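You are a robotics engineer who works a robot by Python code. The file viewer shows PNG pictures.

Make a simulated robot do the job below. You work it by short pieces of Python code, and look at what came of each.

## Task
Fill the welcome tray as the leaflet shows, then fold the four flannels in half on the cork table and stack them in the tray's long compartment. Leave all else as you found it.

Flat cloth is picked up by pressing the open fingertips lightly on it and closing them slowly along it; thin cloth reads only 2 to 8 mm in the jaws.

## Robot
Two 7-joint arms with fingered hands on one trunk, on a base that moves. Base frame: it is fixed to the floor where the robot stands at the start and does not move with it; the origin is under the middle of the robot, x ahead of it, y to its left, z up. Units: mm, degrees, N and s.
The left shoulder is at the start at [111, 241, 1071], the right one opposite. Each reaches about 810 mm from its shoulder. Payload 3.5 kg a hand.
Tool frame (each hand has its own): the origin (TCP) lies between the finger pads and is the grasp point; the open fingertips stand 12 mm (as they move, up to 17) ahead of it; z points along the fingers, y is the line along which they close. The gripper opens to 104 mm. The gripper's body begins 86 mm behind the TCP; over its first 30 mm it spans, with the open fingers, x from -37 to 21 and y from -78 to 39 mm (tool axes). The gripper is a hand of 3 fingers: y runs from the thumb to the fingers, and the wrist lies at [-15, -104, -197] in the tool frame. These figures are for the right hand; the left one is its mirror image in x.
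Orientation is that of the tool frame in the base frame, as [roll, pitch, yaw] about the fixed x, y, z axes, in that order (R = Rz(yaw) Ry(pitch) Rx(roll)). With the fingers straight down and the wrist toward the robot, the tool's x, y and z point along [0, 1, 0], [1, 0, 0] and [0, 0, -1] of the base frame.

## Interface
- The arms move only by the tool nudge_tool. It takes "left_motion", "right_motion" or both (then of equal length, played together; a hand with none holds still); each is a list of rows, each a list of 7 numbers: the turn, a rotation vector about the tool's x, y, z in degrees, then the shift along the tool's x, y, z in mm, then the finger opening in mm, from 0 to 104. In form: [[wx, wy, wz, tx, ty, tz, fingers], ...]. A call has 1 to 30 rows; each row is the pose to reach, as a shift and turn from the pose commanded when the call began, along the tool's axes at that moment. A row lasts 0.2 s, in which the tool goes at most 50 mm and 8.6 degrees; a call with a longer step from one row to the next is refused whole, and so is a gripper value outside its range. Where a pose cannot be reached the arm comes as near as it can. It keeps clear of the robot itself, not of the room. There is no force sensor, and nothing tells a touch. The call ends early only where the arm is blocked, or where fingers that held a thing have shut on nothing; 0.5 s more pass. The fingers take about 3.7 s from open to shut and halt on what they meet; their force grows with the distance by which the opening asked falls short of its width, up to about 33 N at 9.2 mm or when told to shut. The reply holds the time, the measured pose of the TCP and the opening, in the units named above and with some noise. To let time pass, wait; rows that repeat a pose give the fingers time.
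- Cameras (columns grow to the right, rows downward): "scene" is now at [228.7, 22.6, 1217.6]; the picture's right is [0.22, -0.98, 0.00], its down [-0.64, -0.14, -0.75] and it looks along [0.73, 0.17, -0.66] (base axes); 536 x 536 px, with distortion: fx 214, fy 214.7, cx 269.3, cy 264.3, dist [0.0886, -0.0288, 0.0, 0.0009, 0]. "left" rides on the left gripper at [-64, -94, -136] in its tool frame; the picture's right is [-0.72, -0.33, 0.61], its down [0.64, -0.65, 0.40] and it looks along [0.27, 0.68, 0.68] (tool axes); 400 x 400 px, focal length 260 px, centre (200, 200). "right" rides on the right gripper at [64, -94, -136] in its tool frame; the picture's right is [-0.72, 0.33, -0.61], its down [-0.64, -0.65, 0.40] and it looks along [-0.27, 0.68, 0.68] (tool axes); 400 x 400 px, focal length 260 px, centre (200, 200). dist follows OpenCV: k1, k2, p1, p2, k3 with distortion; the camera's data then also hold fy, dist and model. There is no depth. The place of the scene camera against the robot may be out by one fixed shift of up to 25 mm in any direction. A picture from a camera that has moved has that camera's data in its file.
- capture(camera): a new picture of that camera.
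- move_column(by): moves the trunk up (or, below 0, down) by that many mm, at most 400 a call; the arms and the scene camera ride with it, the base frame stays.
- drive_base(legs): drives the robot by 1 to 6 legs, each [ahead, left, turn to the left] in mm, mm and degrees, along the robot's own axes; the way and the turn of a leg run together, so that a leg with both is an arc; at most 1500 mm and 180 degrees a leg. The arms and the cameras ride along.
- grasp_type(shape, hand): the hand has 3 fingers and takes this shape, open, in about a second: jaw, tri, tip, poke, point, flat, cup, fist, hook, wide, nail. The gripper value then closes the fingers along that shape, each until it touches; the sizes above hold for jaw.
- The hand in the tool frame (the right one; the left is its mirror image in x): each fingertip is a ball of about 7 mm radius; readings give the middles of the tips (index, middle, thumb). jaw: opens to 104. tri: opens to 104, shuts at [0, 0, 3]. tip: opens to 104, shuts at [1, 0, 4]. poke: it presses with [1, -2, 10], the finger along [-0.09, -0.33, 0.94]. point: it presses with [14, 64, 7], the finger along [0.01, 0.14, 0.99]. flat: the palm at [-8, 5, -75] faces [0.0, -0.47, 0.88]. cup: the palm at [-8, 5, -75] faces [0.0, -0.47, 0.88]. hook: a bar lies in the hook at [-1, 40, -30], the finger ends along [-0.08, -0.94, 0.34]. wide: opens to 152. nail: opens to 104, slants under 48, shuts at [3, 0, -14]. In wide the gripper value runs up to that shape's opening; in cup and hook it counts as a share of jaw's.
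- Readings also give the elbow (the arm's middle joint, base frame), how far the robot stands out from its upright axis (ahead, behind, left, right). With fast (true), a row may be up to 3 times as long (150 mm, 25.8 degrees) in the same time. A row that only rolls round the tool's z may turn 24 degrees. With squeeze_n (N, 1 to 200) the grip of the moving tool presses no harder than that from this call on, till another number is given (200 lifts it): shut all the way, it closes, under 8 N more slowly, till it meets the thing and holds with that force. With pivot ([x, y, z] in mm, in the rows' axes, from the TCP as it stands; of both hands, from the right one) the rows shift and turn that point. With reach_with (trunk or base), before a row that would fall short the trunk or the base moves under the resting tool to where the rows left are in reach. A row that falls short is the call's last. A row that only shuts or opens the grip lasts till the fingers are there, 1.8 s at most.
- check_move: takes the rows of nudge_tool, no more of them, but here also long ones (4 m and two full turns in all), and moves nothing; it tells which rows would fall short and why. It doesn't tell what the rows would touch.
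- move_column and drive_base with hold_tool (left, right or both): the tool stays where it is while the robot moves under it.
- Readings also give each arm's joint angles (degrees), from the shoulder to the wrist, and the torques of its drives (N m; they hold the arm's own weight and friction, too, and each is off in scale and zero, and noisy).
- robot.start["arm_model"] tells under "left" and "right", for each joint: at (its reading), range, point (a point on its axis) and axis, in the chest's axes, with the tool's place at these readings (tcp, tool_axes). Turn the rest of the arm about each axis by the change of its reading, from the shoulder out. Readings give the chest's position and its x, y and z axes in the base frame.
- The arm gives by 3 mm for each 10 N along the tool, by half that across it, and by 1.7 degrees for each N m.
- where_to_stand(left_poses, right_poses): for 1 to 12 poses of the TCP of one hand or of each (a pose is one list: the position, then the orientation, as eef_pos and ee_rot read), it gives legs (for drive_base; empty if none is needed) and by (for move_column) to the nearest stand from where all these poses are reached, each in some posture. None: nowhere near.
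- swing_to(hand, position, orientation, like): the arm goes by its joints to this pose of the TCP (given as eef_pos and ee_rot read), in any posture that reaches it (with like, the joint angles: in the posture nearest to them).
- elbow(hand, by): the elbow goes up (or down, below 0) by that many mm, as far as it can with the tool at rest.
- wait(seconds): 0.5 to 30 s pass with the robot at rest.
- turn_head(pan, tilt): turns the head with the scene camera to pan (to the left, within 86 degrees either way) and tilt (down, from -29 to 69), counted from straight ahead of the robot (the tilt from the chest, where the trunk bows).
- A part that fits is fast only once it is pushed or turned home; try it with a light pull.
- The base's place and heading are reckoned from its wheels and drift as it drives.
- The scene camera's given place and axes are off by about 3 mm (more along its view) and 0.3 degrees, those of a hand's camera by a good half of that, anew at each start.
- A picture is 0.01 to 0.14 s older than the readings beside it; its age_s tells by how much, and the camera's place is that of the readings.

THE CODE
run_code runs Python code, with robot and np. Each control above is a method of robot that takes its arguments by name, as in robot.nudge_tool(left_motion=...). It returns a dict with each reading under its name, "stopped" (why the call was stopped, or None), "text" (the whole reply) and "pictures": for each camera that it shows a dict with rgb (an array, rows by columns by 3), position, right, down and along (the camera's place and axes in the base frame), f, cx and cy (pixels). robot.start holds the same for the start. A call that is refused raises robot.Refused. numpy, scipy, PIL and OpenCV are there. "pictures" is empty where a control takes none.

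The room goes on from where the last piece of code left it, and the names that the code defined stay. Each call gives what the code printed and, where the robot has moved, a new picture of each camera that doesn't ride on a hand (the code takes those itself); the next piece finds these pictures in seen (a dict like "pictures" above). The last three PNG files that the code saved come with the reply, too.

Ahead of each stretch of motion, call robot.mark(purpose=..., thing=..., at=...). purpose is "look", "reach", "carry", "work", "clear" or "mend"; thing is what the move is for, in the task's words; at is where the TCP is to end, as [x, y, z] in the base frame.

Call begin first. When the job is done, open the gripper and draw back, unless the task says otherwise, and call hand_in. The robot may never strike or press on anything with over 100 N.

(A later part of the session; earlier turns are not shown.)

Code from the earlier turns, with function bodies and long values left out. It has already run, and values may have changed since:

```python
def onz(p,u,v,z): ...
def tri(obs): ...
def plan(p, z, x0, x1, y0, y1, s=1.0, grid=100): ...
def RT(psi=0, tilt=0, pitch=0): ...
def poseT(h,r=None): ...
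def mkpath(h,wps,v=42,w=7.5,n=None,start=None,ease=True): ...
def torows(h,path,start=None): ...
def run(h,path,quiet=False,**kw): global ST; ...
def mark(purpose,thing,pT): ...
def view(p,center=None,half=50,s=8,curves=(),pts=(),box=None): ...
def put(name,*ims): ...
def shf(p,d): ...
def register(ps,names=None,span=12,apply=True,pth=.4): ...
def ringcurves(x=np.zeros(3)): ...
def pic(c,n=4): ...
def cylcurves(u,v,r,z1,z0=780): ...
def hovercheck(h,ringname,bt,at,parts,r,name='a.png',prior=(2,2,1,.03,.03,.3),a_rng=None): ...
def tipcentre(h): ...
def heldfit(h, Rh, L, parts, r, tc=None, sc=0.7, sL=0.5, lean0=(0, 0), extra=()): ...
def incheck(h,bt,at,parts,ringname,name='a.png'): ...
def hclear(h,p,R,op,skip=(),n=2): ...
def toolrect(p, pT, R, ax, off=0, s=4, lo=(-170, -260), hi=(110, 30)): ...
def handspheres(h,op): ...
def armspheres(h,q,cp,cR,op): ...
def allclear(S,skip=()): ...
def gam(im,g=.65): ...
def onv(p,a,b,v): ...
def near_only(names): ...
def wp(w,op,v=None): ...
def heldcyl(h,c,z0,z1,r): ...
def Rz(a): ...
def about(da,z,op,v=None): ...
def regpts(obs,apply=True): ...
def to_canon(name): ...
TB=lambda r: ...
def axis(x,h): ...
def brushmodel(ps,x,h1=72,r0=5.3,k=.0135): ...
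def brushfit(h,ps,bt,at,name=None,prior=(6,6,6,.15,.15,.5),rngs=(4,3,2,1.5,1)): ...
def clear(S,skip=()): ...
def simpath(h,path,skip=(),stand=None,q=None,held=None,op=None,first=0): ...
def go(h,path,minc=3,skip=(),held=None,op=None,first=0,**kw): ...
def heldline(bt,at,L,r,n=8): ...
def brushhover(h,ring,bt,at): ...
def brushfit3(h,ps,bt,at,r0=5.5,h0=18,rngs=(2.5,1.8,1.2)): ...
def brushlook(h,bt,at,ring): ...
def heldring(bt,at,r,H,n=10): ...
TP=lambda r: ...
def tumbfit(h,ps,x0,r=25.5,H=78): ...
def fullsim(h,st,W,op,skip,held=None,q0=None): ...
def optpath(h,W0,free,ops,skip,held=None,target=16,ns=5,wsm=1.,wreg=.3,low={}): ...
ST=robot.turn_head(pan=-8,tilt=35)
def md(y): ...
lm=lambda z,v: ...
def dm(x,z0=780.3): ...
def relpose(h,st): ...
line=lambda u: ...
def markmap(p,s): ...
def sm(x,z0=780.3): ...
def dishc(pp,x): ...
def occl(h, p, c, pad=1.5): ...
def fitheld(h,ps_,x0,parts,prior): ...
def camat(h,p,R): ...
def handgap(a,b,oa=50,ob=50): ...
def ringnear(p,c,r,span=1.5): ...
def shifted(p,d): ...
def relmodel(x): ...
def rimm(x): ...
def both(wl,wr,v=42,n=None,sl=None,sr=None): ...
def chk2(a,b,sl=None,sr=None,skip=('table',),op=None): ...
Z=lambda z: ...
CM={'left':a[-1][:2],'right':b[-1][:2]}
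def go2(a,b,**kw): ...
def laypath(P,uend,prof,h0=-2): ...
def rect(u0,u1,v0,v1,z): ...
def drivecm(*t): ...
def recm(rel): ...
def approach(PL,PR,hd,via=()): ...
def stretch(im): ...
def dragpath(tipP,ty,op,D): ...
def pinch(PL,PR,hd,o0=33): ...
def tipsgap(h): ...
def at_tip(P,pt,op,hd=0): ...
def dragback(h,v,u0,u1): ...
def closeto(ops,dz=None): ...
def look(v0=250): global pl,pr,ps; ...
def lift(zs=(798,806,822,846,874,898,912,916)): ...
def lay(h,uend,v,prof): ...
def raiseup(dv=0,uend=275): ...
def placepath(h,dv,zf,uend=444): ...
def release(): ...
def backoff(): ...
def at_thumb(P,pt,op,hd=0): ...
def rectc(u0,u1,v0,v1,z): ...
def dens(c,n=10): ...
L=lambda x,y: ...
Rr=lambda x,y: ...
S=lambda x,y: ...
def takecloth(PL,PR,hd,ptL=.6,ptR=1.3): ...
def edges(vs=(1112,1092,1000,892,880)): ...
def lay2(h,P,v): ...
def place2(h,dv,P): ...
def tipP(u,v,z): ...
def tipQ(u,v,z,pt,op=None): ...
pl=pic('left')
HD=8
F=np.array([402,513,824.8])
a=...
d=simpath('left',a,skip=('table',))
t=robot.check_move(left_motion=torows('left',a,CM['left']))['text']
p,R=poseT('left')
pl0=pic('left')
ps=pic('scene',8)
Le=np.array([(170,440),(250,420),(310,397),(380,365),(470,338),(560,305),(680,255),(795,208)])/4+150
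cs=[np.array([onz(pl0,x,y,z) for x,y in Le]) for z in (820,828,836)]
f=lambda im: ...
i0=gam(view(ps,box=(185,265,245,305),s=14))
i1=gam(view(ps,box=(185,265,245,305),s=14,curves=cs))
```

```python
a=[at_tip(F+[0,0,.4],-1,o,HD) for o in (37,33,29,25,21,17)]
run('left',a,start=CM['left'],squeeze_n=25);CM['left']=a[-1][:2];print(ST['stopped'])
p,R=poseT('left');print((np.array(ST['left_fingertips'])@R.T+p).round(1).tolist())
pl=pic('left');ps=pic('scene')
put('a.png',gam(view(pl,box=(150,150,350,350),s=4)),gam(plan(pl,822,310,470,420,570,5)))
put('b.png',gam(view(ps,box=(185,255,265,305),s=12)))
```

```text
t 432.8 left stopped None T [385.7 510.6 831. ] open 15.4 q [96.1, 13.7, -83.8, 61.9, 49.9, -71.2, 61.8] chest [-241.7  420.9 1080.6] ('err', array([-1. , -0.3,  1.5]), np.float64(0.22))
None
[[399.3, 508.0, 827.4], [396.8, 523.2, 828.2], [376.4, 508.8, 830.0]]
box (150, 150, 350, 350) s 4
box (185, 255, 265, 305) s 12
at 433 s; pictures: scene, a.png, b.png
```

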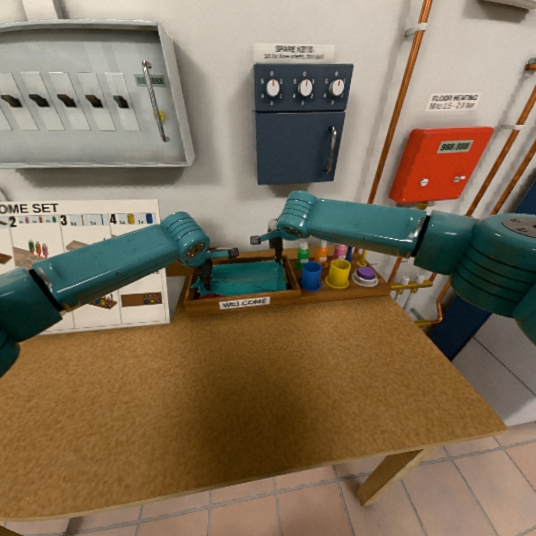

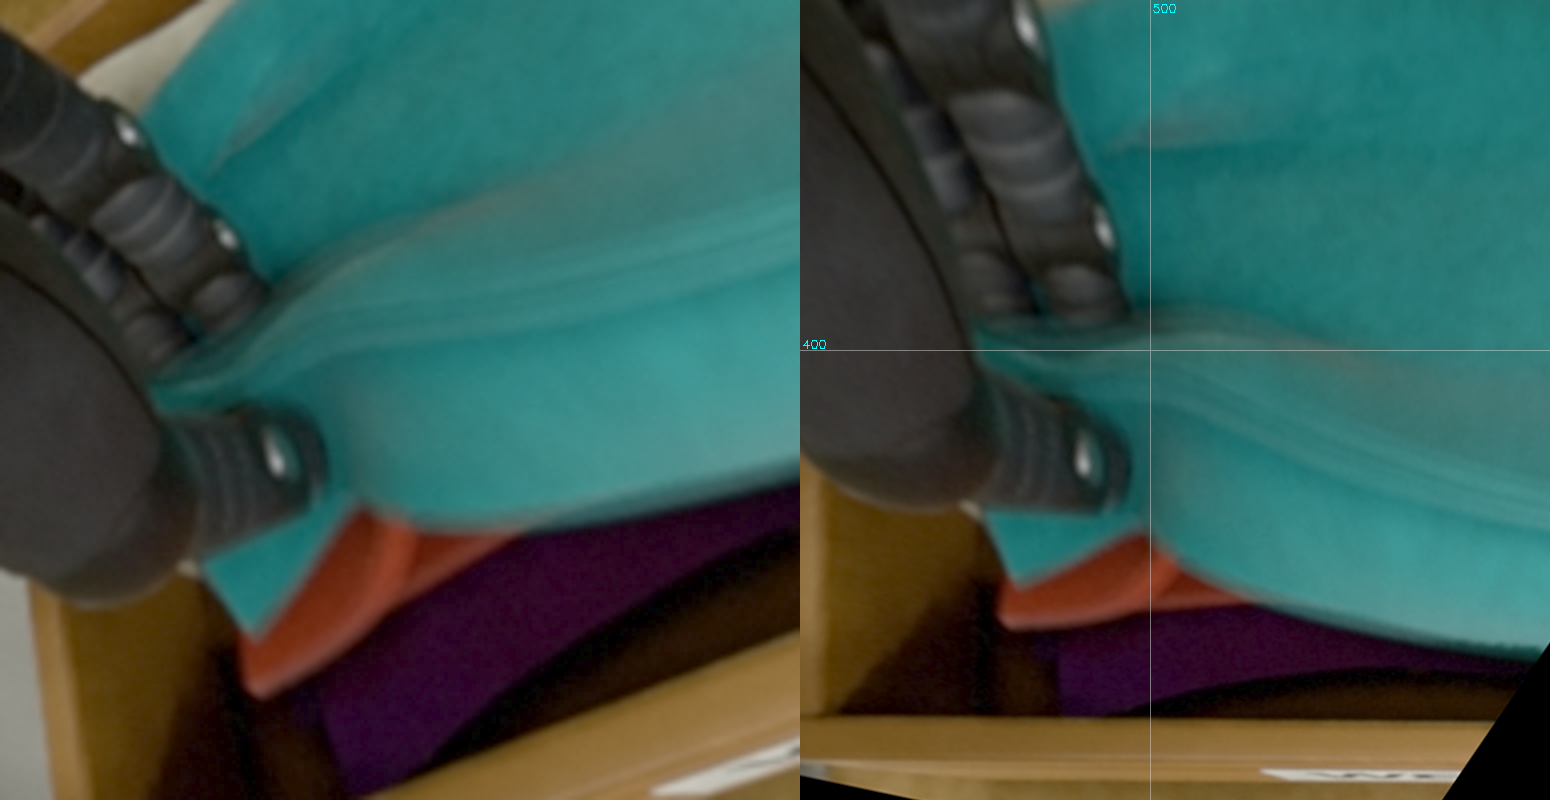

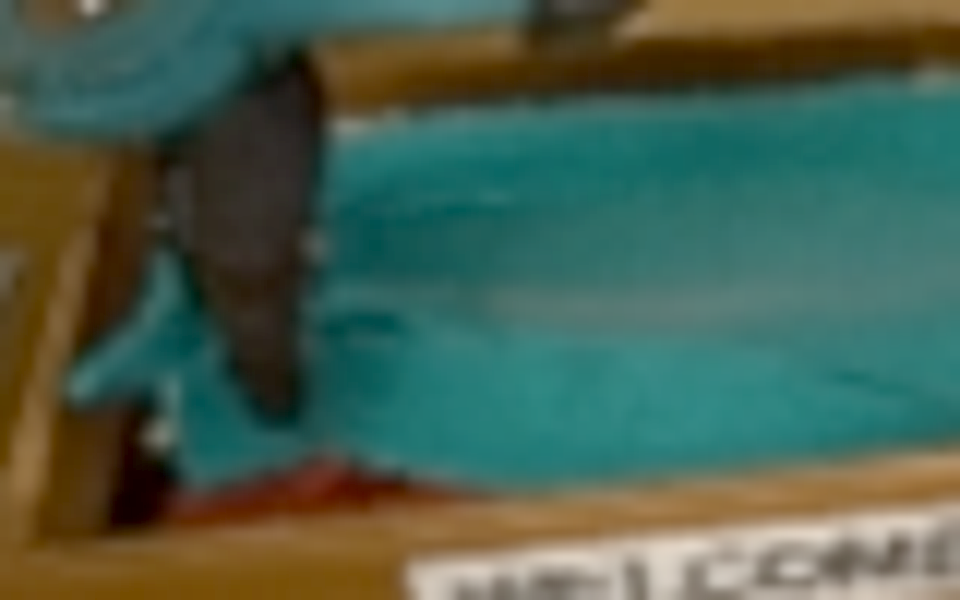

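```python
a=[at_tip(F+[0,0,dz],pt,17,HD) for dz,pt in ((2,-5),(5,-11),(7,-16),(7.5,-18))]
d=simpath('left',a,skip=('table',));print(min(handgap(x,CM['right']) for x in a))
t=robot.check_move(left_motion=torows('left',a,CM['left']))['text'];print(t[:200]);assert 'every row is in reach' in t,t
run('left',a,start=CM['left']);CM['left']=a[-1][:2];print(ST['stopped'])
p,R=poseT('left');print((np.array(ST['left_fingertips'])@R.T+p).round(1).tolist())
pl=pic('left');ps=pic('scene')
put('a.png',gam(view(pl,box=(150,150,350,350),s=4)),gam(plan(pl,826,310,470,420,570,5)))
put('b.png',gam(view(ps,box=(185,255,265,305),s=12)))
```

```text
sim left rows 4 ikerr 2.1 margin 9 q [102.  -8. -77.  11.  67. -73.  29.] [('wleft', 21, (0, 11)), ('tfloor', 27, (0, 0)), ('wfront', 36, (0, 20)), ('leaflet', 42, (3, 33))]
22.59959976646435
every row is in reach
left fingertips at the last pose, as now bent (base frame): [[813.0, 505.0, 833.0], [811.0, 521.0, 833.0], [789.0, 505.0, 842.0]]
t 434.7 left stopped None T [387.9 510.8 841.1] open 12.8 q [101.2, -7.5, -75.1, 12.4, 64.8, -73.2, 29.7] chest [-241.5  420.9 1081.4] ('err', array([-0.7, -0.3,  0.2]), np.float64(0.43))
None
[[400.3, 507.3, 834.6], [397.7, 523.2, 834.8], [373.1, 508.7, 842.8]]
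box (150, 150, 350, 350) s 4
box (185, 255, 265, 305) s 12
at 435 s; pictures: scene, a.png, b.png
```

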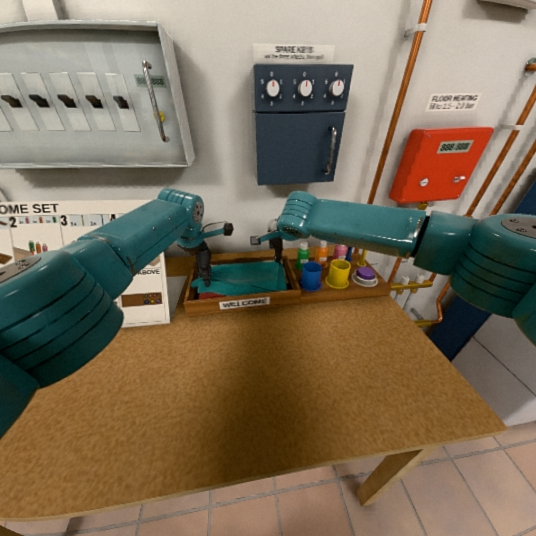

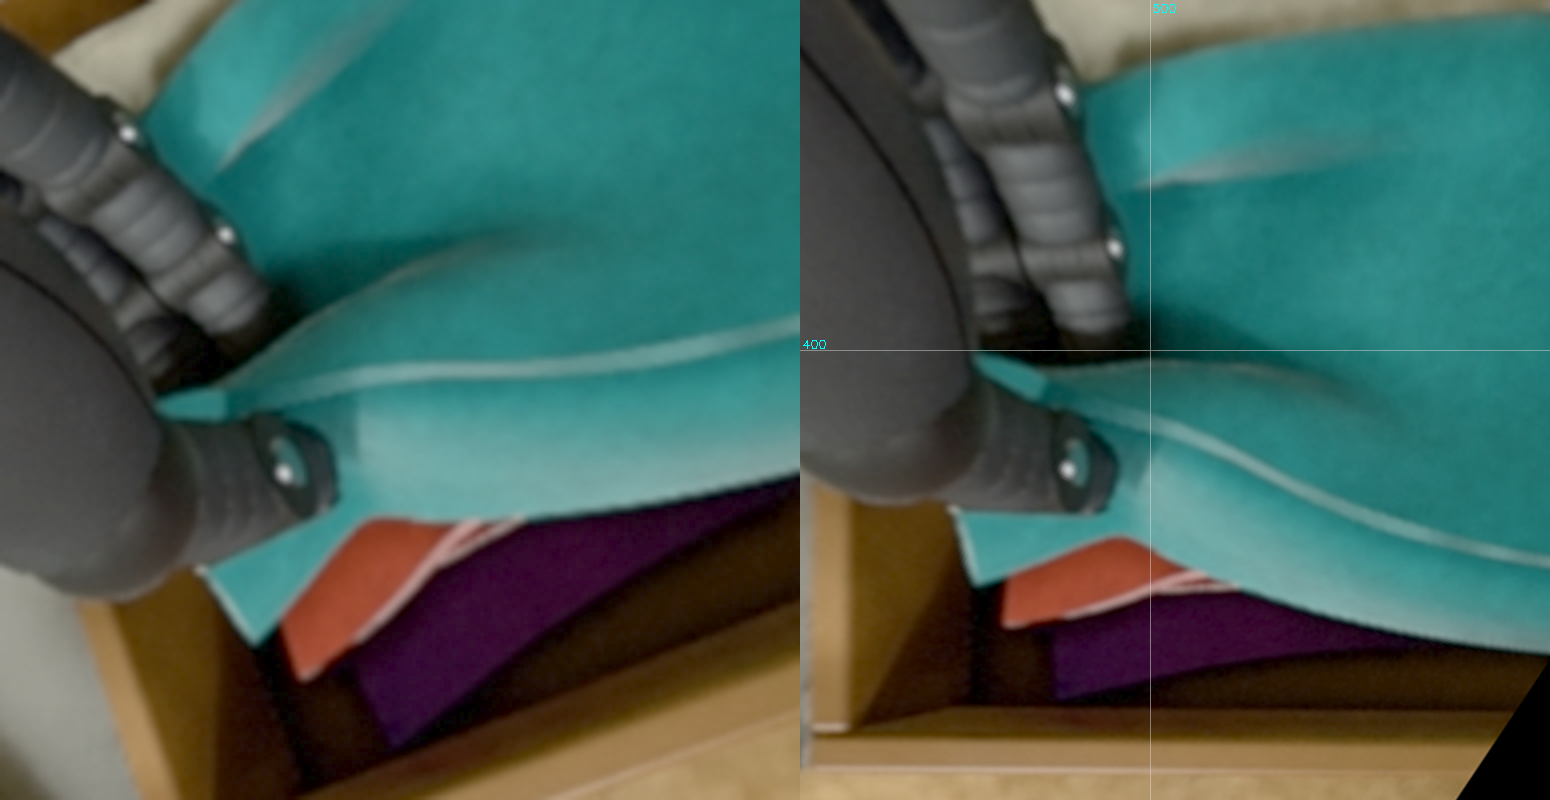

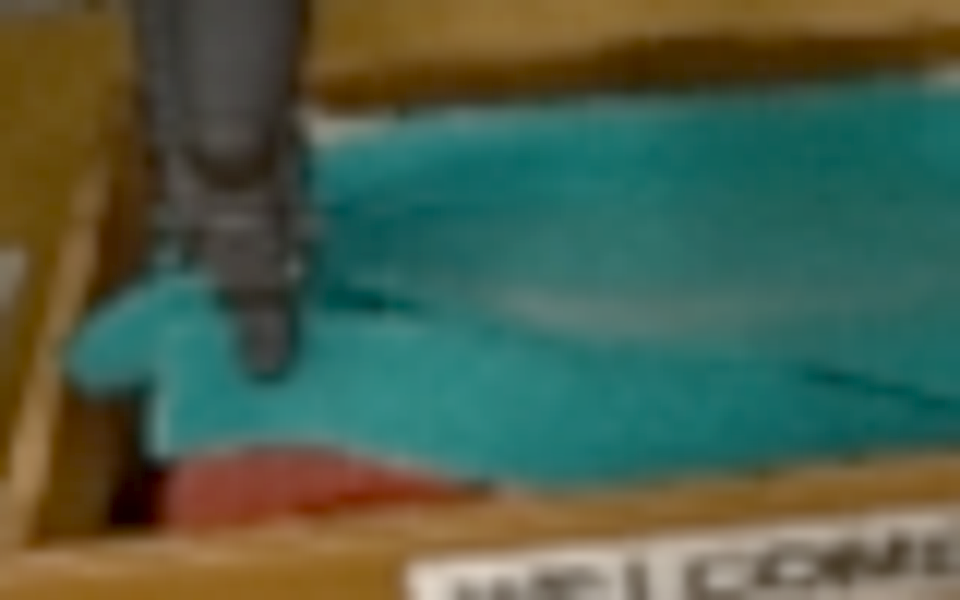

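```python
F=np.array([401,514,825.2])
a=[at_tip(F+[0,-1,6],-15,24,5),at_tip(F+[0,0,4],-13,31,1),at_tip(F+[0,0,2.5],-11,37,-3),at_tip(F+[0,0,1],-10,42,-7),at_tip(F,-9,43,-8)]
d=simpath('left',a,skip=('table',));print(min(handgap(x,CM['right']) for x in a))
t=robot.check_move(left_motion=torows('left',a,CM['left']))['text'];print(t[:200]);assert 'every row is in reach' in t,t
run('left',a,start=CM['left']);CM['left']=a[-1][:2];print(ST['stopped'])
p,R=poseT('left');print((np.array(ST['left_fingertips'])@R.T+p).round(1).tolist())
pl=pic('left');ps=pic('scene',8)
put('a.png',gam(view(pl,box=(150,150,350,350),s=4)),gam(plan(pl,826,310,470,420,570,5)))
put('b.png',gam(view(ps,box=(185,255,265,305),s=12)))
```

```text
sim left rows 5 ikerr 0.1 margin 27 q [ 96.  15. -79.  57.  62. -70.  36.] [('wfront', 14, (4, 19)), ('wleft', 21, (1, 10)), ('tfloor', 25, (4, 0)), ('leaflet', 40, (4, 33))]
32.38492953655849
every row is in reach
left fingertips at the last pose, as now bent (base frame): [[799.0, 507.0, 828.0], [800.0, 524.0, 828.0], [773.0, 515.0, 832.0]]
t 436.3 left stopped None T [372.8 517.7 835.1] open 45.8 q [95.9, 15.6, -79.1, 58.8, 61.4, -69.7, 37.4] chest [-241.4  420.9 1080.4] ('err', array([-1. , -0.1,  1.5]), np.float64(0.73))
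None
[[401.6, 507.7, 826.9], [405.3, 524.1, 827.3], [343.5, 521.5, 836.7]]
box (150, 150, 350, 350) s 4
box (185, 255, 265, 305) s 12
at 436 s; pictures: scene, a.png, b.png
```

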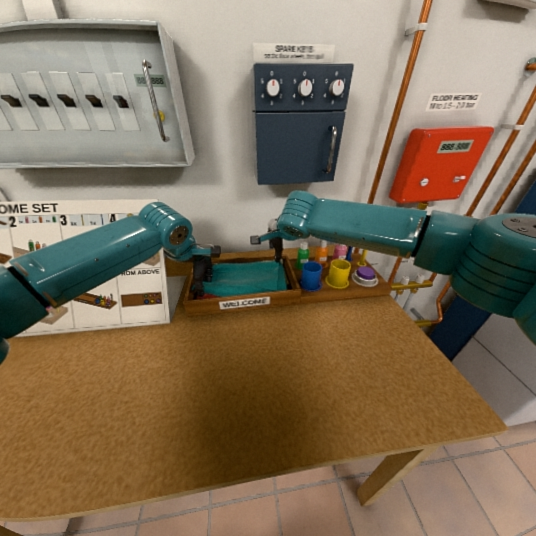

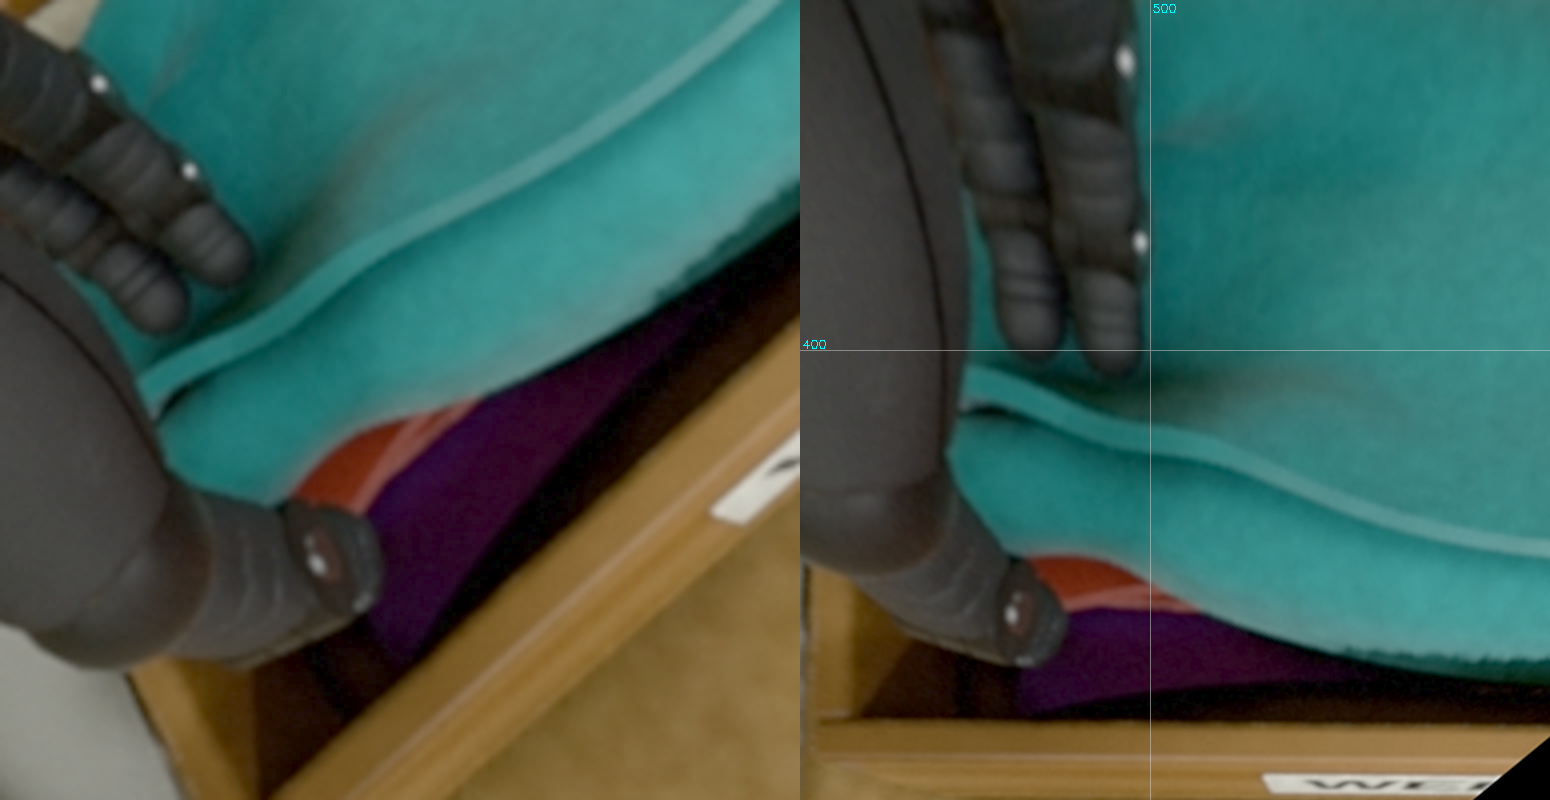

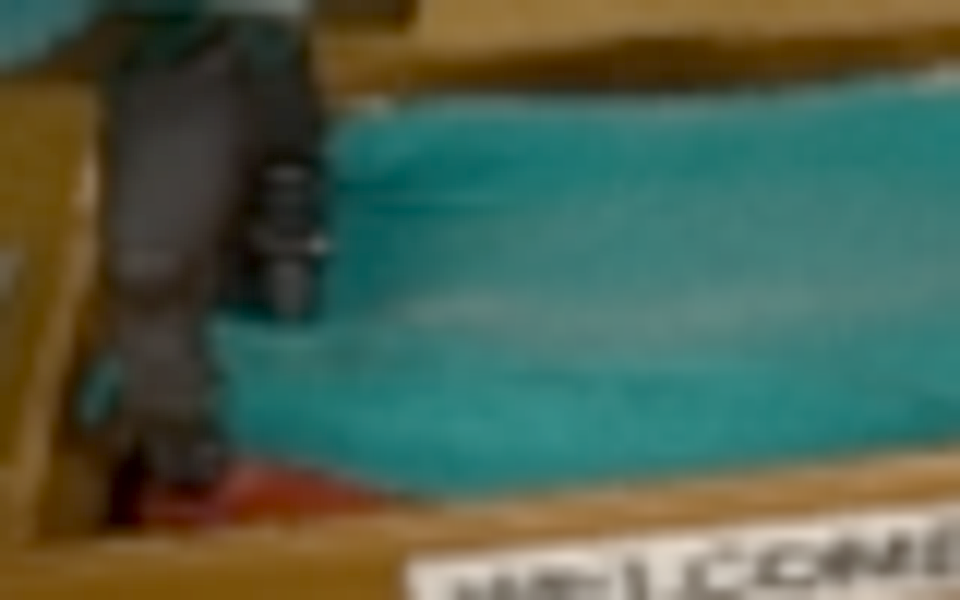

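```python
def curve_z(Le,pts,zs,p=None):
    for sx,sy in pts:
        out=[]
        for z in zs:
            P=onz(ps,sx,sy,z);E=np.array([onz(p or pl,x,y,z) for x,y in Le]);o=np.argsort(E[:,1])
            out.append((P[0]-np.interp(P[1],E[o,1],E[o,0]),*P))
        out=np.array(out);o=np.argsort(out[:,0]);print([round(float(np.interp(0,out[o,0],out[o,k])),1) for k in (1,2,3)])
zs=np.arange(800,865,2.)
Lb=np.array([(290,497),(320,455),(360,428),(420,415),(480,398),(560,362),(640,316)])/4+150
curve_z(Lb,[(185+x/12,255+y/12) for x,y in ((240,458),(280,460),(330,474),(390,492))],zs)
Lt=np.array([(145,395),(200,358),(260,332),(320,290),(380,245),(460,205),(540,165),(640,105)])/4+150
curve_z(Lt,[(185+x/12,255+y/12) for x,y in ((230,328),(280,338),(330,345),(400,350),(500,360))],zs)
i0=gam(view(ps,box=(185,265,245,305),s=14))
put('a.png',np.clip((i0.astype(float)-i0[150:400,330:800].mean((0,1)))*4+128,0,255).astype(np.uint8),gam(view(ps,box=(185,265,245,305),s=14,curves=[np.array([onz(pl,x,y,z) for x,y in Lt]) for z in (830,840,850)])))
```

```text
[363.5, 518.0, 816.9]
[361.2, 509.1, 817.1]
[354.3, 497.7, 817.4]
[349.3, 484.8, 814.6]
[380.4, 517.6, 840.9]
[375.7, 506.5, 840.4]
[374.7, 495.9, 837.6]
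[371.8, 480.5, 836.4]
[361.3, 457.9, 839.2]
box (185, 265, 245, 305) s 14
box (185, 265, 245, 305) s 14
at 436 s; pictures: a.png
```

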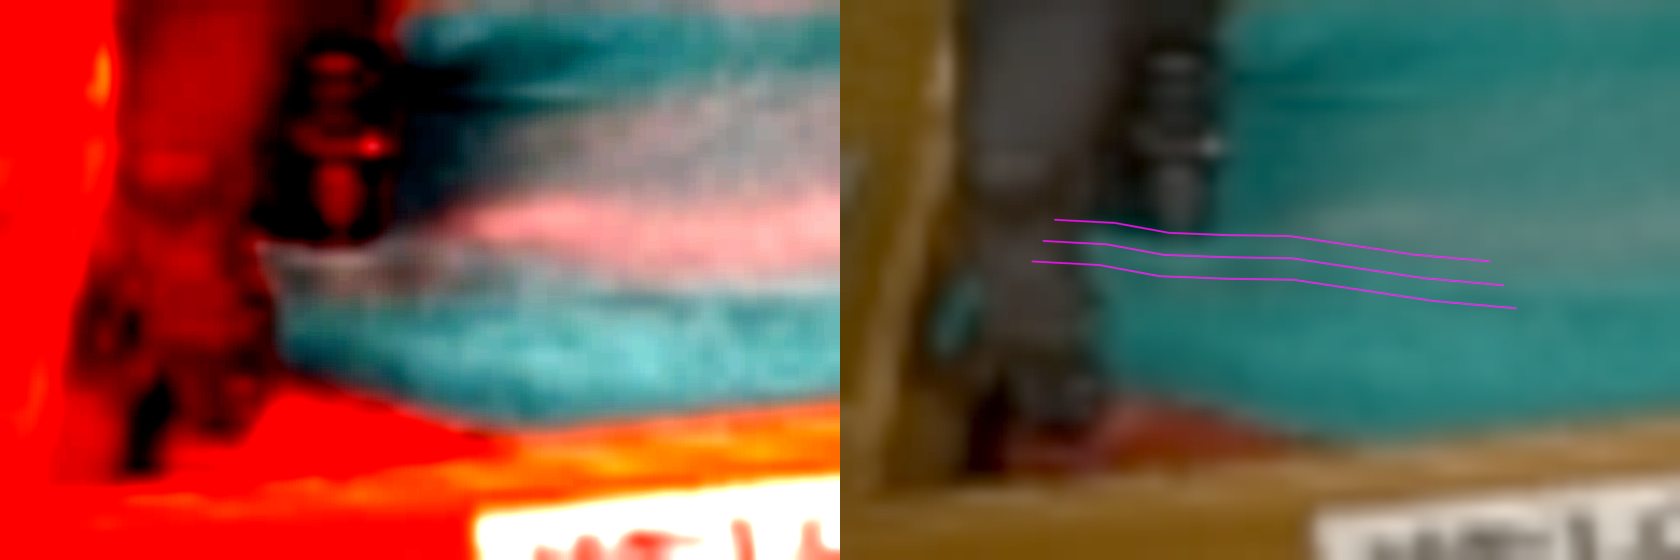

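```python
F=np.array([401,514,825.5])
def byth(op,zt,hd):
    span=op+15;pt=-np.degrees(np.arcsin((zt-826.8-1.5)/span));return at_tip(F,pt,op,hd)
a=[byth(39,836.5,-5),byth(34,836,-2),byth(29,835.5,1),byth(24,834,3),byth(19,831.5,4),byth(15,829,4),byth(15,828,4)]
d=simpath('left',a,skip=('table',));print(min(handgap(x,CM['right']) for x in a))
t=robot.check_move(left_motion=torows('left',a,CM['left']))['text'];print(t[:200]);assert 'every row is in reach' in t,t
run('left',a,start=CM['left'],squeeze_n=25);CM['left']=a[-1][:2];print(ST['stopped'])
p,R=poseT('left');print((np.array(ST['left_fingertips'])@R.T+p).round(1).tolist())
pl=pic('left');i1=gam(view(pl,box=(150,150,350,350),s=4))
put('a.png',i1,gam(plan(pl,822,310,470,420,570,5)))
```

```text
sim left rows 7 ikerr 0.0 margin 34 q [ 95.  16. -83.  65.  48. -69.  59.] [('wfront', 17, (0, 19)), ('wleft', 20, (4, 11)), ('tfloor', 26, (0, 0)), ('leaflet', 42, (0, 33))]
28.852254551672488
every row is in reach
left fingertips at the last pose, as now bent (base frame): [[831.0, 508.0, 825.0], [830.0, 525.0, 826.0], [770.0, 506.0, 826.0]]
t 438.2 left stopped None T [385.5 513.4 830.3] open 14.8 q [95.6, 16.5, -84.1, 65.8, 48.9, -68.4, 59.9] chest [-241.4  420.8 1080.3] ('err', array([-1. ,  0.4,  0.9]), np.float64(0.25))
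None
[[398.1, 507.7, 827.0], [399.0, 524.6, 827.6], [377.5, 512.1, 829.8]]
box (150, 150, 350, 350) s 4
at 438 s; pictures: scene, a.png
```

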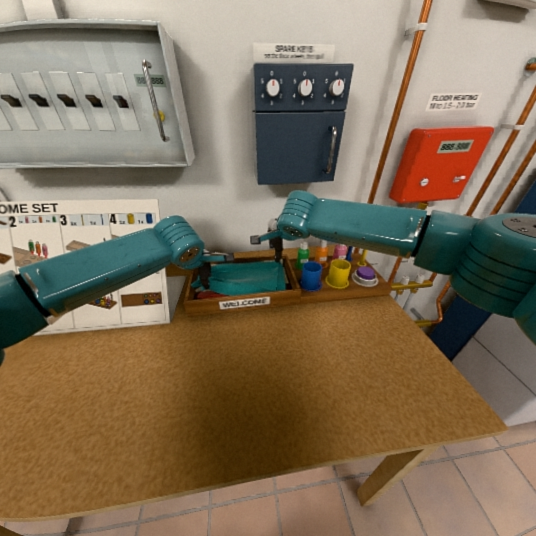

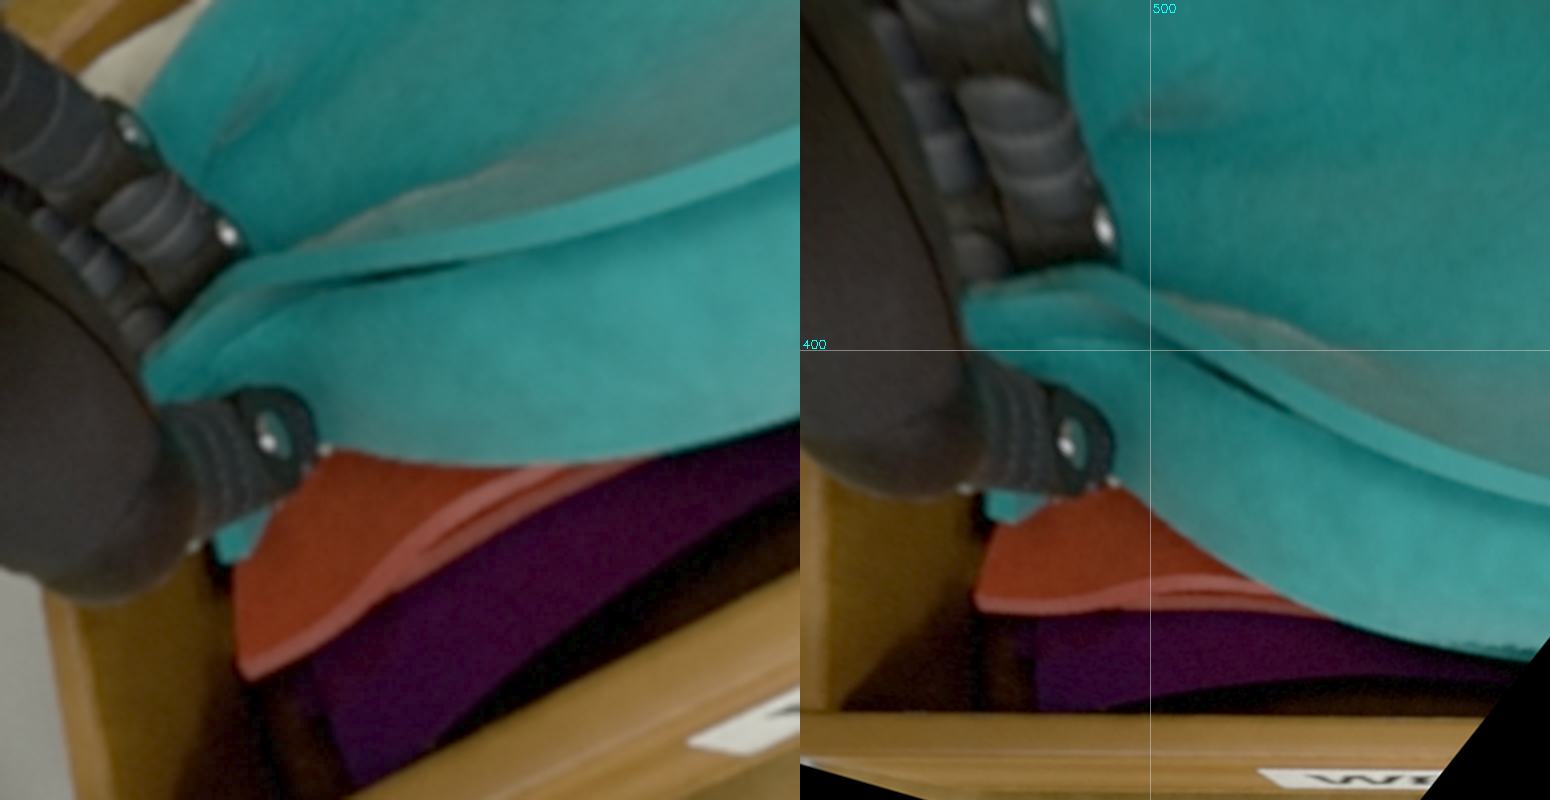

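```python
F=np.array([400,514,828.])
def byth(op,zt,hd,zf=828.3):
    span=op+15;pt=-np.degrees(np.arcsin((zt-zf-1.5)/span));return at_tip(F,pt,op,hd)
a=[byth(15,826,4),byth(19,825.5,4),byth(24,825,4),byth(29,824.5,4),byth(34,824,4),byth(39,824,4),byth(43,824,4),byth(46,824,4)]
d=simpath('left',a,skip=('table',));print(min(handgap(x,CM['right']) for x in a))
t=robot.check_move(left_motion=torows('left',a,CM['left']))['text'];print(t[:30]);assert 'every row is in reach' in t,t
assert d>-1
run('left',a,start=CM['left']);CM['left']=a[-1][:2];print(ST['stopped'])
p,R=poseT('left');print((np.array(ST['left_fingertips'])@R.T+p).round(1).tolist())
pl=pic('left');ps=pic('scene',8)
put('a.png',gam(view(pl,box=(150,150,350,350),s=4)),gam(plan(pl,822,310,470,420,570,5)))
put('b.png',gam(view(ps,box=(185,255,265,305),s=12)))
```

```text
sim left rows 8 ikerr 0.0 margin 42 q [ 93.  20. -83.  77.  40. -71.  67.] [('wfront', 1, (7, 20)), ('wleft', 21, (7, 10)), ('tfloor', 23, (7, 18)), ('leaflet', 47, (0, 32))]
41.221388469508554
every row is in reach
left fin
t 440.4 left stopped None T [369.3 512.7 829.2] open 51.1 q [94.2, 20.6, -85.5, 77.4, 41.0, -70.4, 68.8] chest [-241.2  420.9 1080.2] ('err', array([-0.5,  0.8,  0.1]), np.float64(0.53))
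None
[[405.3, 509.3, 829.5], [403.3, 525.9, 830.1], [339.7, 510.6, 824.1]]
box (150, 150, 350, 350) s 4
box (185, 255, 265, 305) s 12
at 440 s; pictures: scene, a.png, b.png
```

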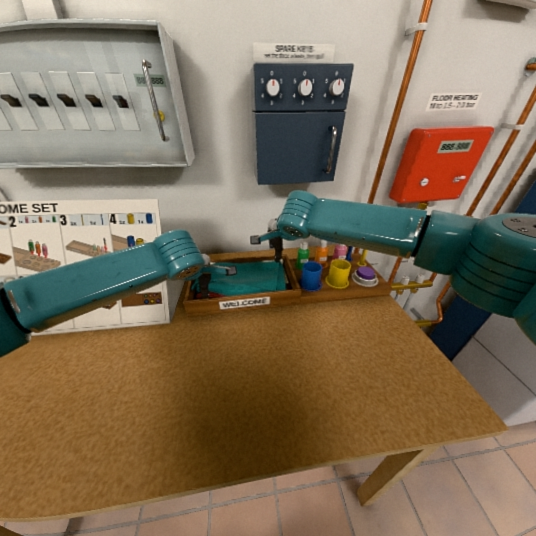

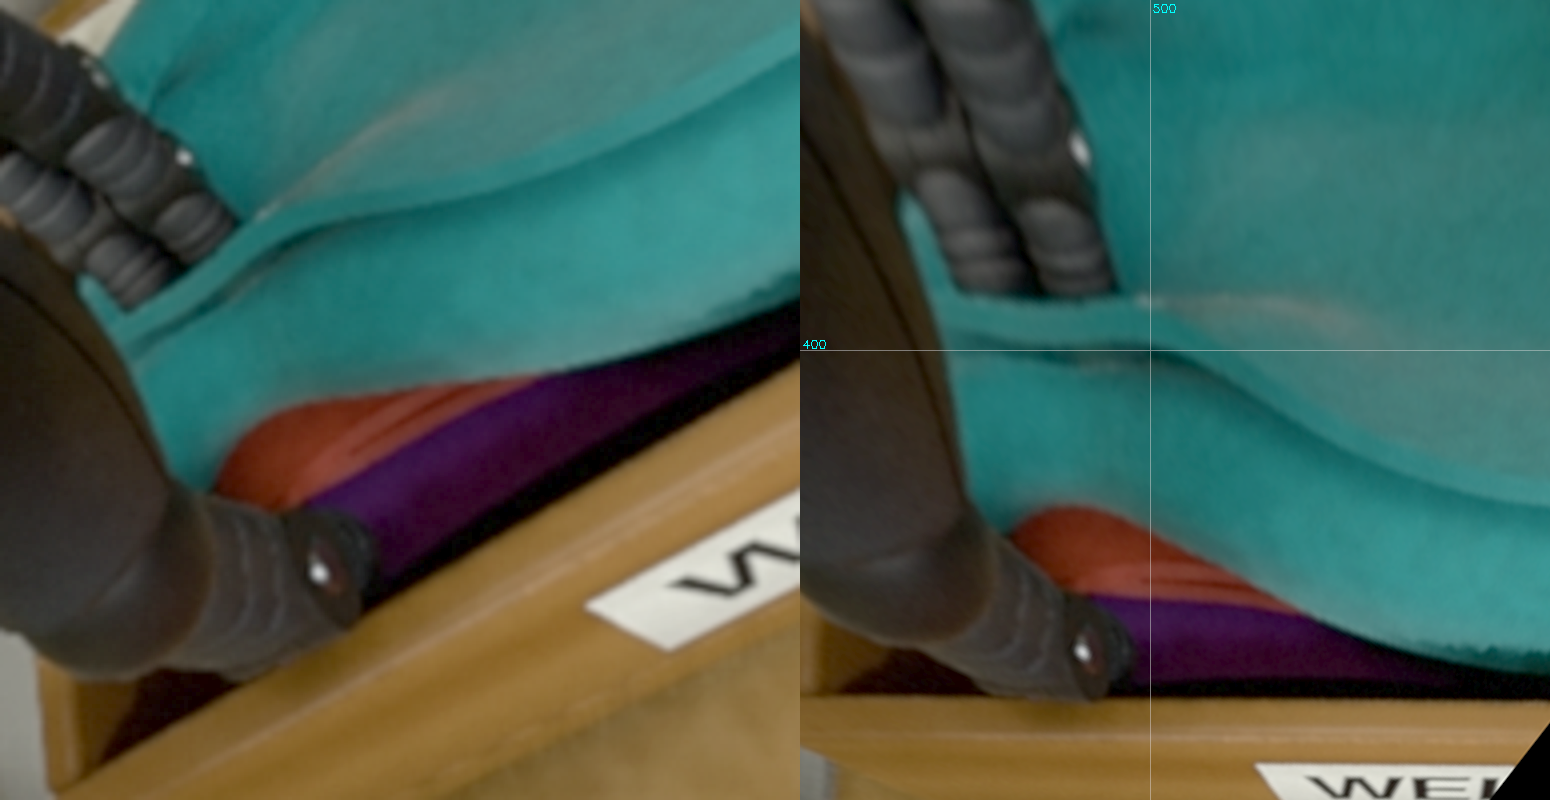

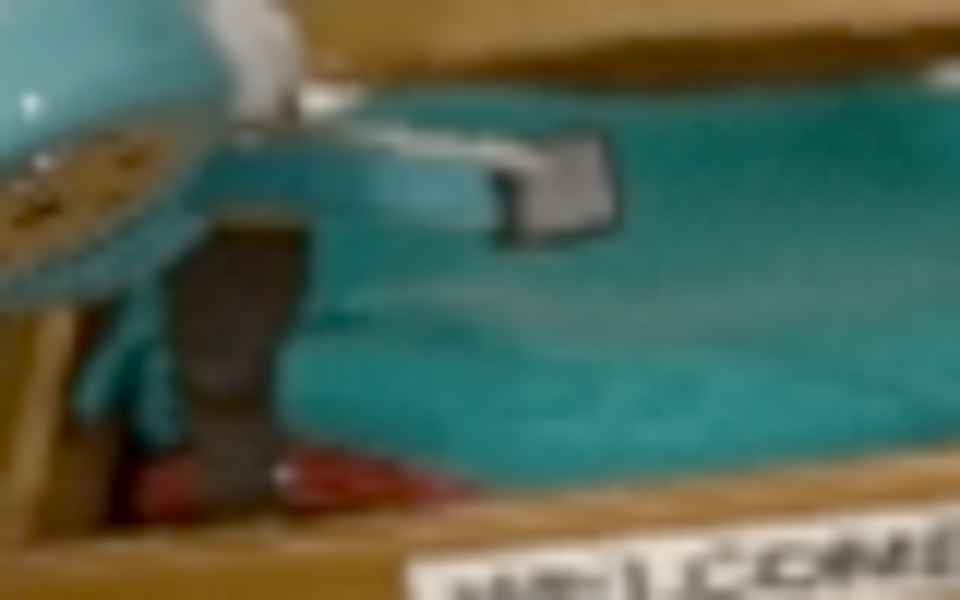

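```python
p,R=CM['left']
a=[(p+[1,0,5],R,48),(p+[4,0,18],R,48),(p+[10,0,34],RT(4,0,6),52),(p+[20,-1,46],RT(4,0,7),56)]
d=simpath('left',a,skip=('table',));print(min(handgap(x,CM['right']) for x in a))
t=robot.check_move(left_motion=torows('left',a,CM['left']))['text'];print(t[:30]);assert 'every row is in reach' in t,t
run('left',a,start=CM['left']);CM['left']=a[-1][:2];print(ST['stopped'])
p,R=poseT('left');print((np.array(ST['left_fingertips'])@R.T+p).round(1).tolist())
pl=pic('left');ps=pic('scene',8);pr=pic('right')
put('a.png',gam(view(pl,box=(150,150,400,400),s=3.2)),gam(plan(pl,826,310,510,400,570,4.5)))
put('b.png',gam(view(ps,box=(180,245,310,315),s=11)))
```

```text
sim left rows 4 ikerr 0.0 margin 42 q [ 98.  19. -82.  73.  44. -71.  64.] [('wfront', 4, (0, 20)), ('wleft', 21, (0, 9)), ('tfloor', 28, (0, 18)), ('leaflet', 49, (0, 31))]
22.280938987992627
every row is in reach
left fin
t 441.8 left stopped None T [388.9 510.9 874.7] open 54.1 q [98.7, 18.6, -83.9, 72.8, 44.7, -70.8, 64.5] chest [-241.1  421.  1080.6] ('err', array([-0.9,  0.1, -0.4]), np.float64(0.22))
None
[[424.0, 507.3, 875.1], [423.6, 524.0, 876.0], [353.5, 508.8, 867.9]]
box (150, 150, 400, 400) s 3.2
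box (180, 245, 310, 315) s 11
at 442 s; pictures: scene, a.png, b.png
```

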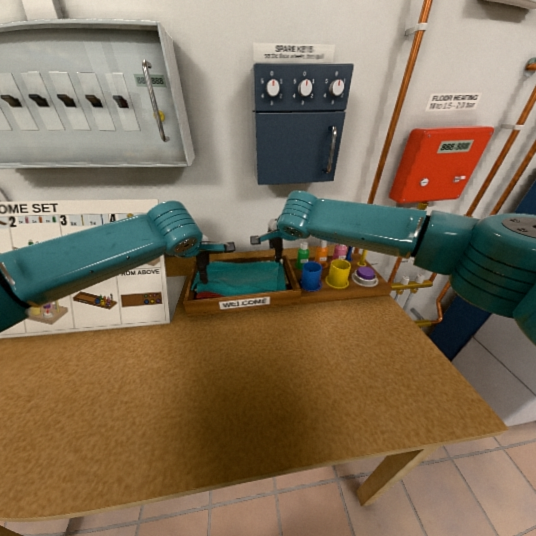

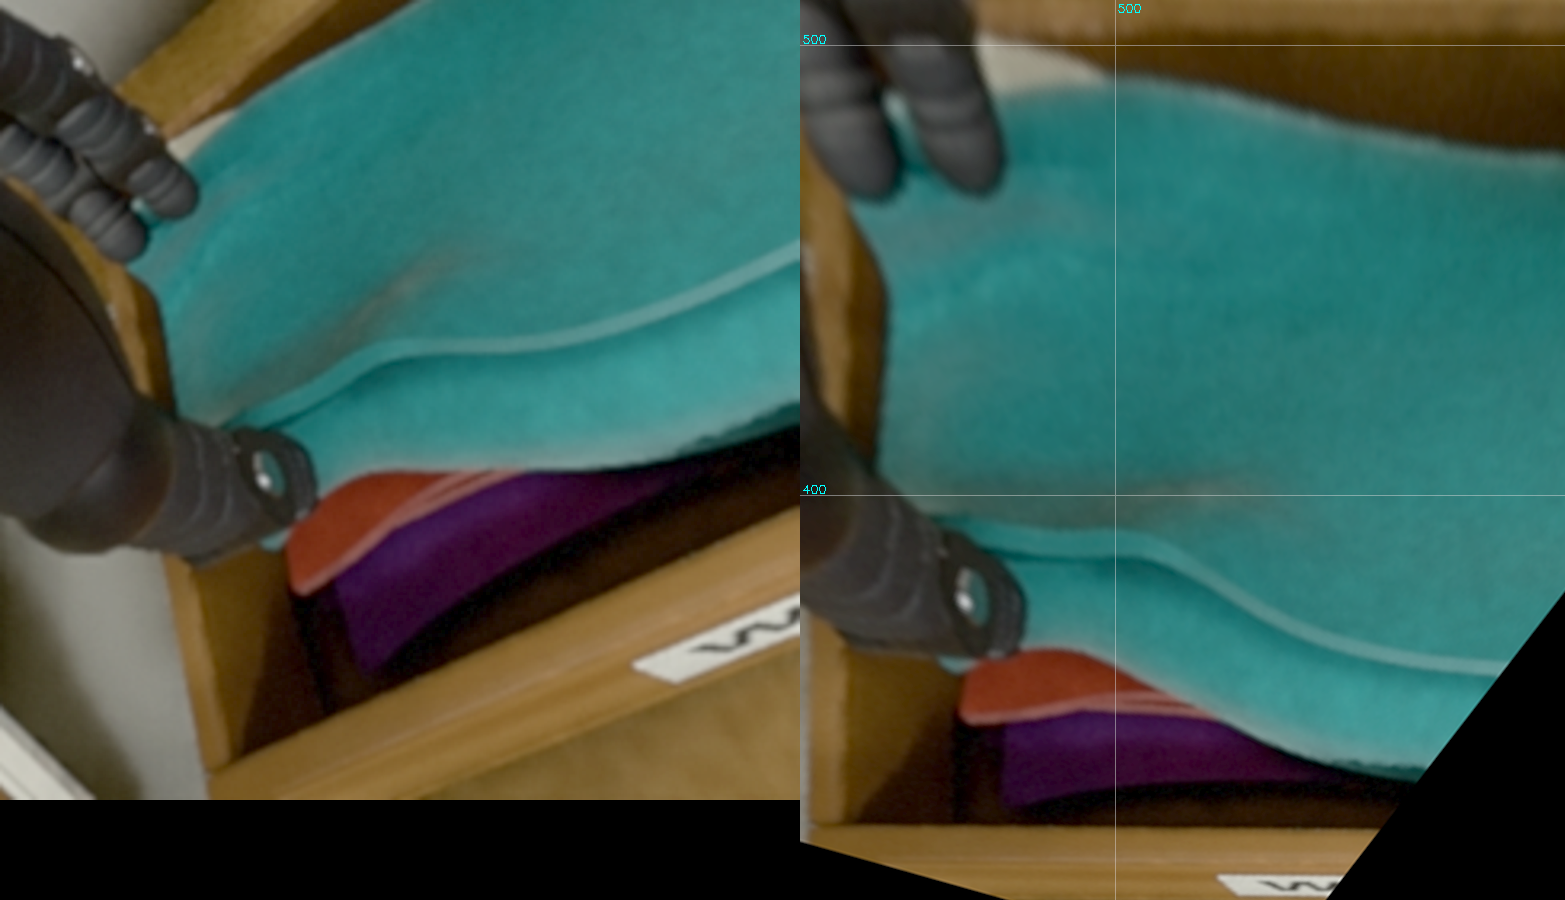

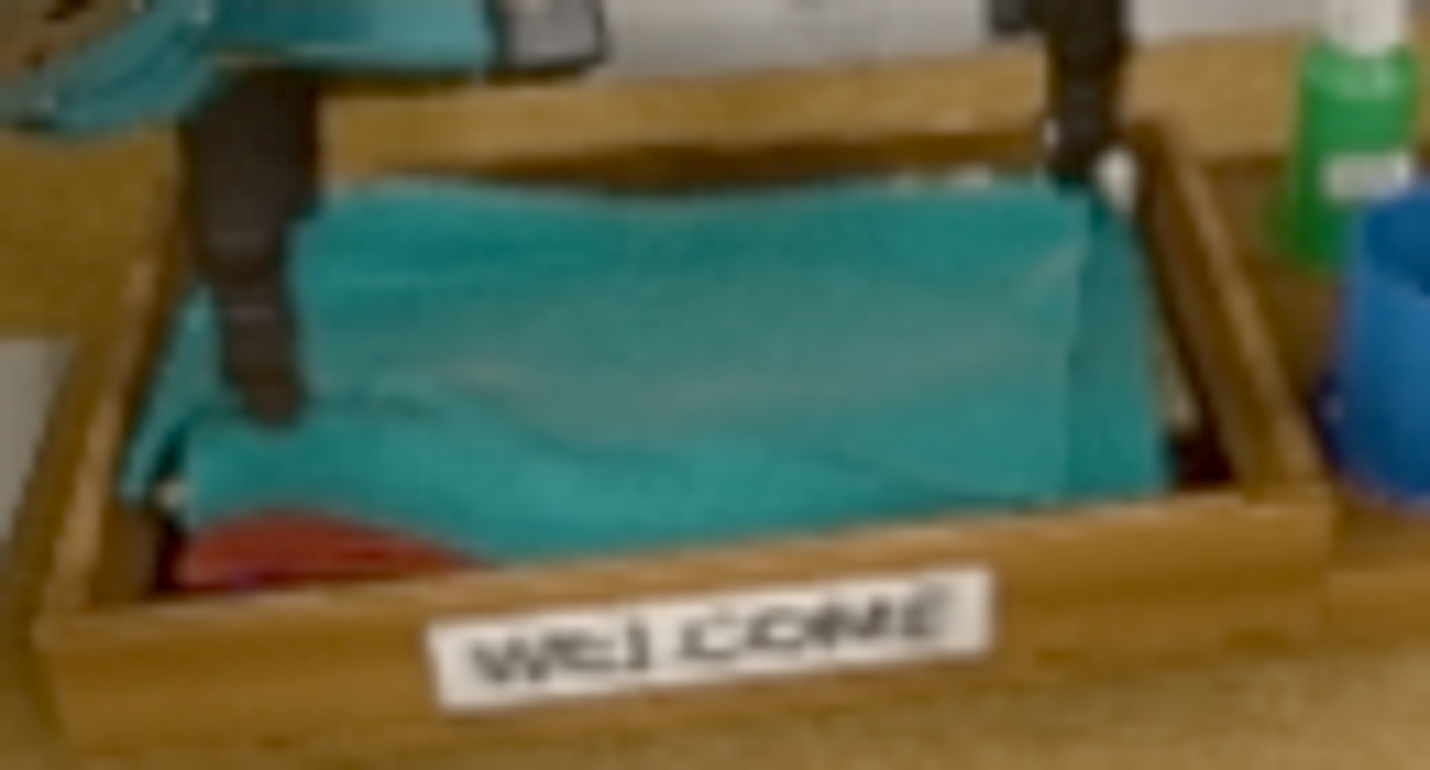

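```python
Lb=np.array([(320,500),(345,482),(380,471),(450,470),(530,471),(600,468),(680,455)])/3.2+150
curve_z(Lb,[(180+x/11,245+y/11) for x,y in ((250,513),(300,512),(360,520),(420,540))],zs)
Lt=np.array([(240,424),(290,410),(335,382),(380,355),(430,350),(500,350),(560,345),(640,322),(720,290)])/3.2+150
curve_z(Lt,[(180+x/11,245+y/11) for x,y in ((220,402),(320,400),(380,400),(450,402),(520,428),(600,448))],zs)
print(onz(ps,180+128/11,245+495/11,824),onz(ps,180+128/11,245+495/11,830),onz(ps,180+190/11,245+528/11,818),onz(ps,180+172/11,245+495/11,820))
```

```text
[368.8, 524.2, 818.7]
[369.5, 512.7, 816.7]
[363.1, 497.7, 817.5]
[356.5, 483.4, 814.8]
[381.1, 528.0, 844.7]
[376.7, 503.9, 845.6]
[378.4, 490.2, 842.3]
[366.5, 472.1, 849.0]
[359.1, 455.8, 844.7]
[358.7, 437.5, 836.1]
[374.4 552.6 824. ] [367.3 550.5 830. ] [366.6 538.3 818. ] [377.3 543.4 820. ]
at 442 s; pictures: none, as the robot has not moved
```

```python
mark('mend','teal flannel',(386,510,848))
PT,OP2=26,64
a=mkpath('left',[at_thumb([362,510,862],20,62)+(20,),at_thumb([366,510,849],PT,OP2)+(12,)],start=CM['left'])
a+=[at_thumb([u,510,z],PT,OP2) for u,z in ((367,844),(373,842),(379,839),(383,834.5),(384,831))]
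b=[at_thumb([u,510,z],PT,OP2) for u,z in ((380,830),(372,829),(363,827.5),(356,826.5),(352,826))]
d=simpath('left',a+b,skip=('table',));print(min(handgap(x,CM['right']) for x in a+b))
t=robot.check_move(left_motion=torows('left',a+b,CM['left']))['text'];print(t[:30]);assert 'every row is in reach' in t,t
assert d>1
run('left',a,start=CM['left']);CM['left']=a[-1][:2];print(ST['stopped'])
p,R=poseT('left');print((np.array(ST['left_fingertips'])@R.T+p).round(1).tolist())
pl=pic('left');ps=pic('scene',8)
put('a.png',gam(view(pl,box=(150,150,400,400),s=3.2)),gam(plan(pl,822,310,510,400,570,4.5)))
```

```text
sim left rows 15 ikerr 0.0 margin 43 q [ 83.  25. -78.  88.  11. -66.  75.] [('wfront', 9, (14, 20)), ('tfloor', 25, (14, 18)), ('wleft', 34, (14, 9)), ('wback', 37, (9, 0))]
25.619598372541873
every row is in reach
left fin
t 444.2 left stopped None T [416.7 510.3 851.1] open 62.8 q [92.0, 22.3, -88.8, 79.3, 17.2, -59.3, 80.0] chest [-241.3  420.9 1080.4] ('err', array([-1.1,  0.3,  0.5]), np.float64(0.32))
None
[[453.7, 504.4, 864.9], [453.4, 521.2, 865.1], [381.9, 510.6, 831.2]]
box (150, 150, 400, 400) s 3.2
at 444 s; pictures: scene, a.png
```

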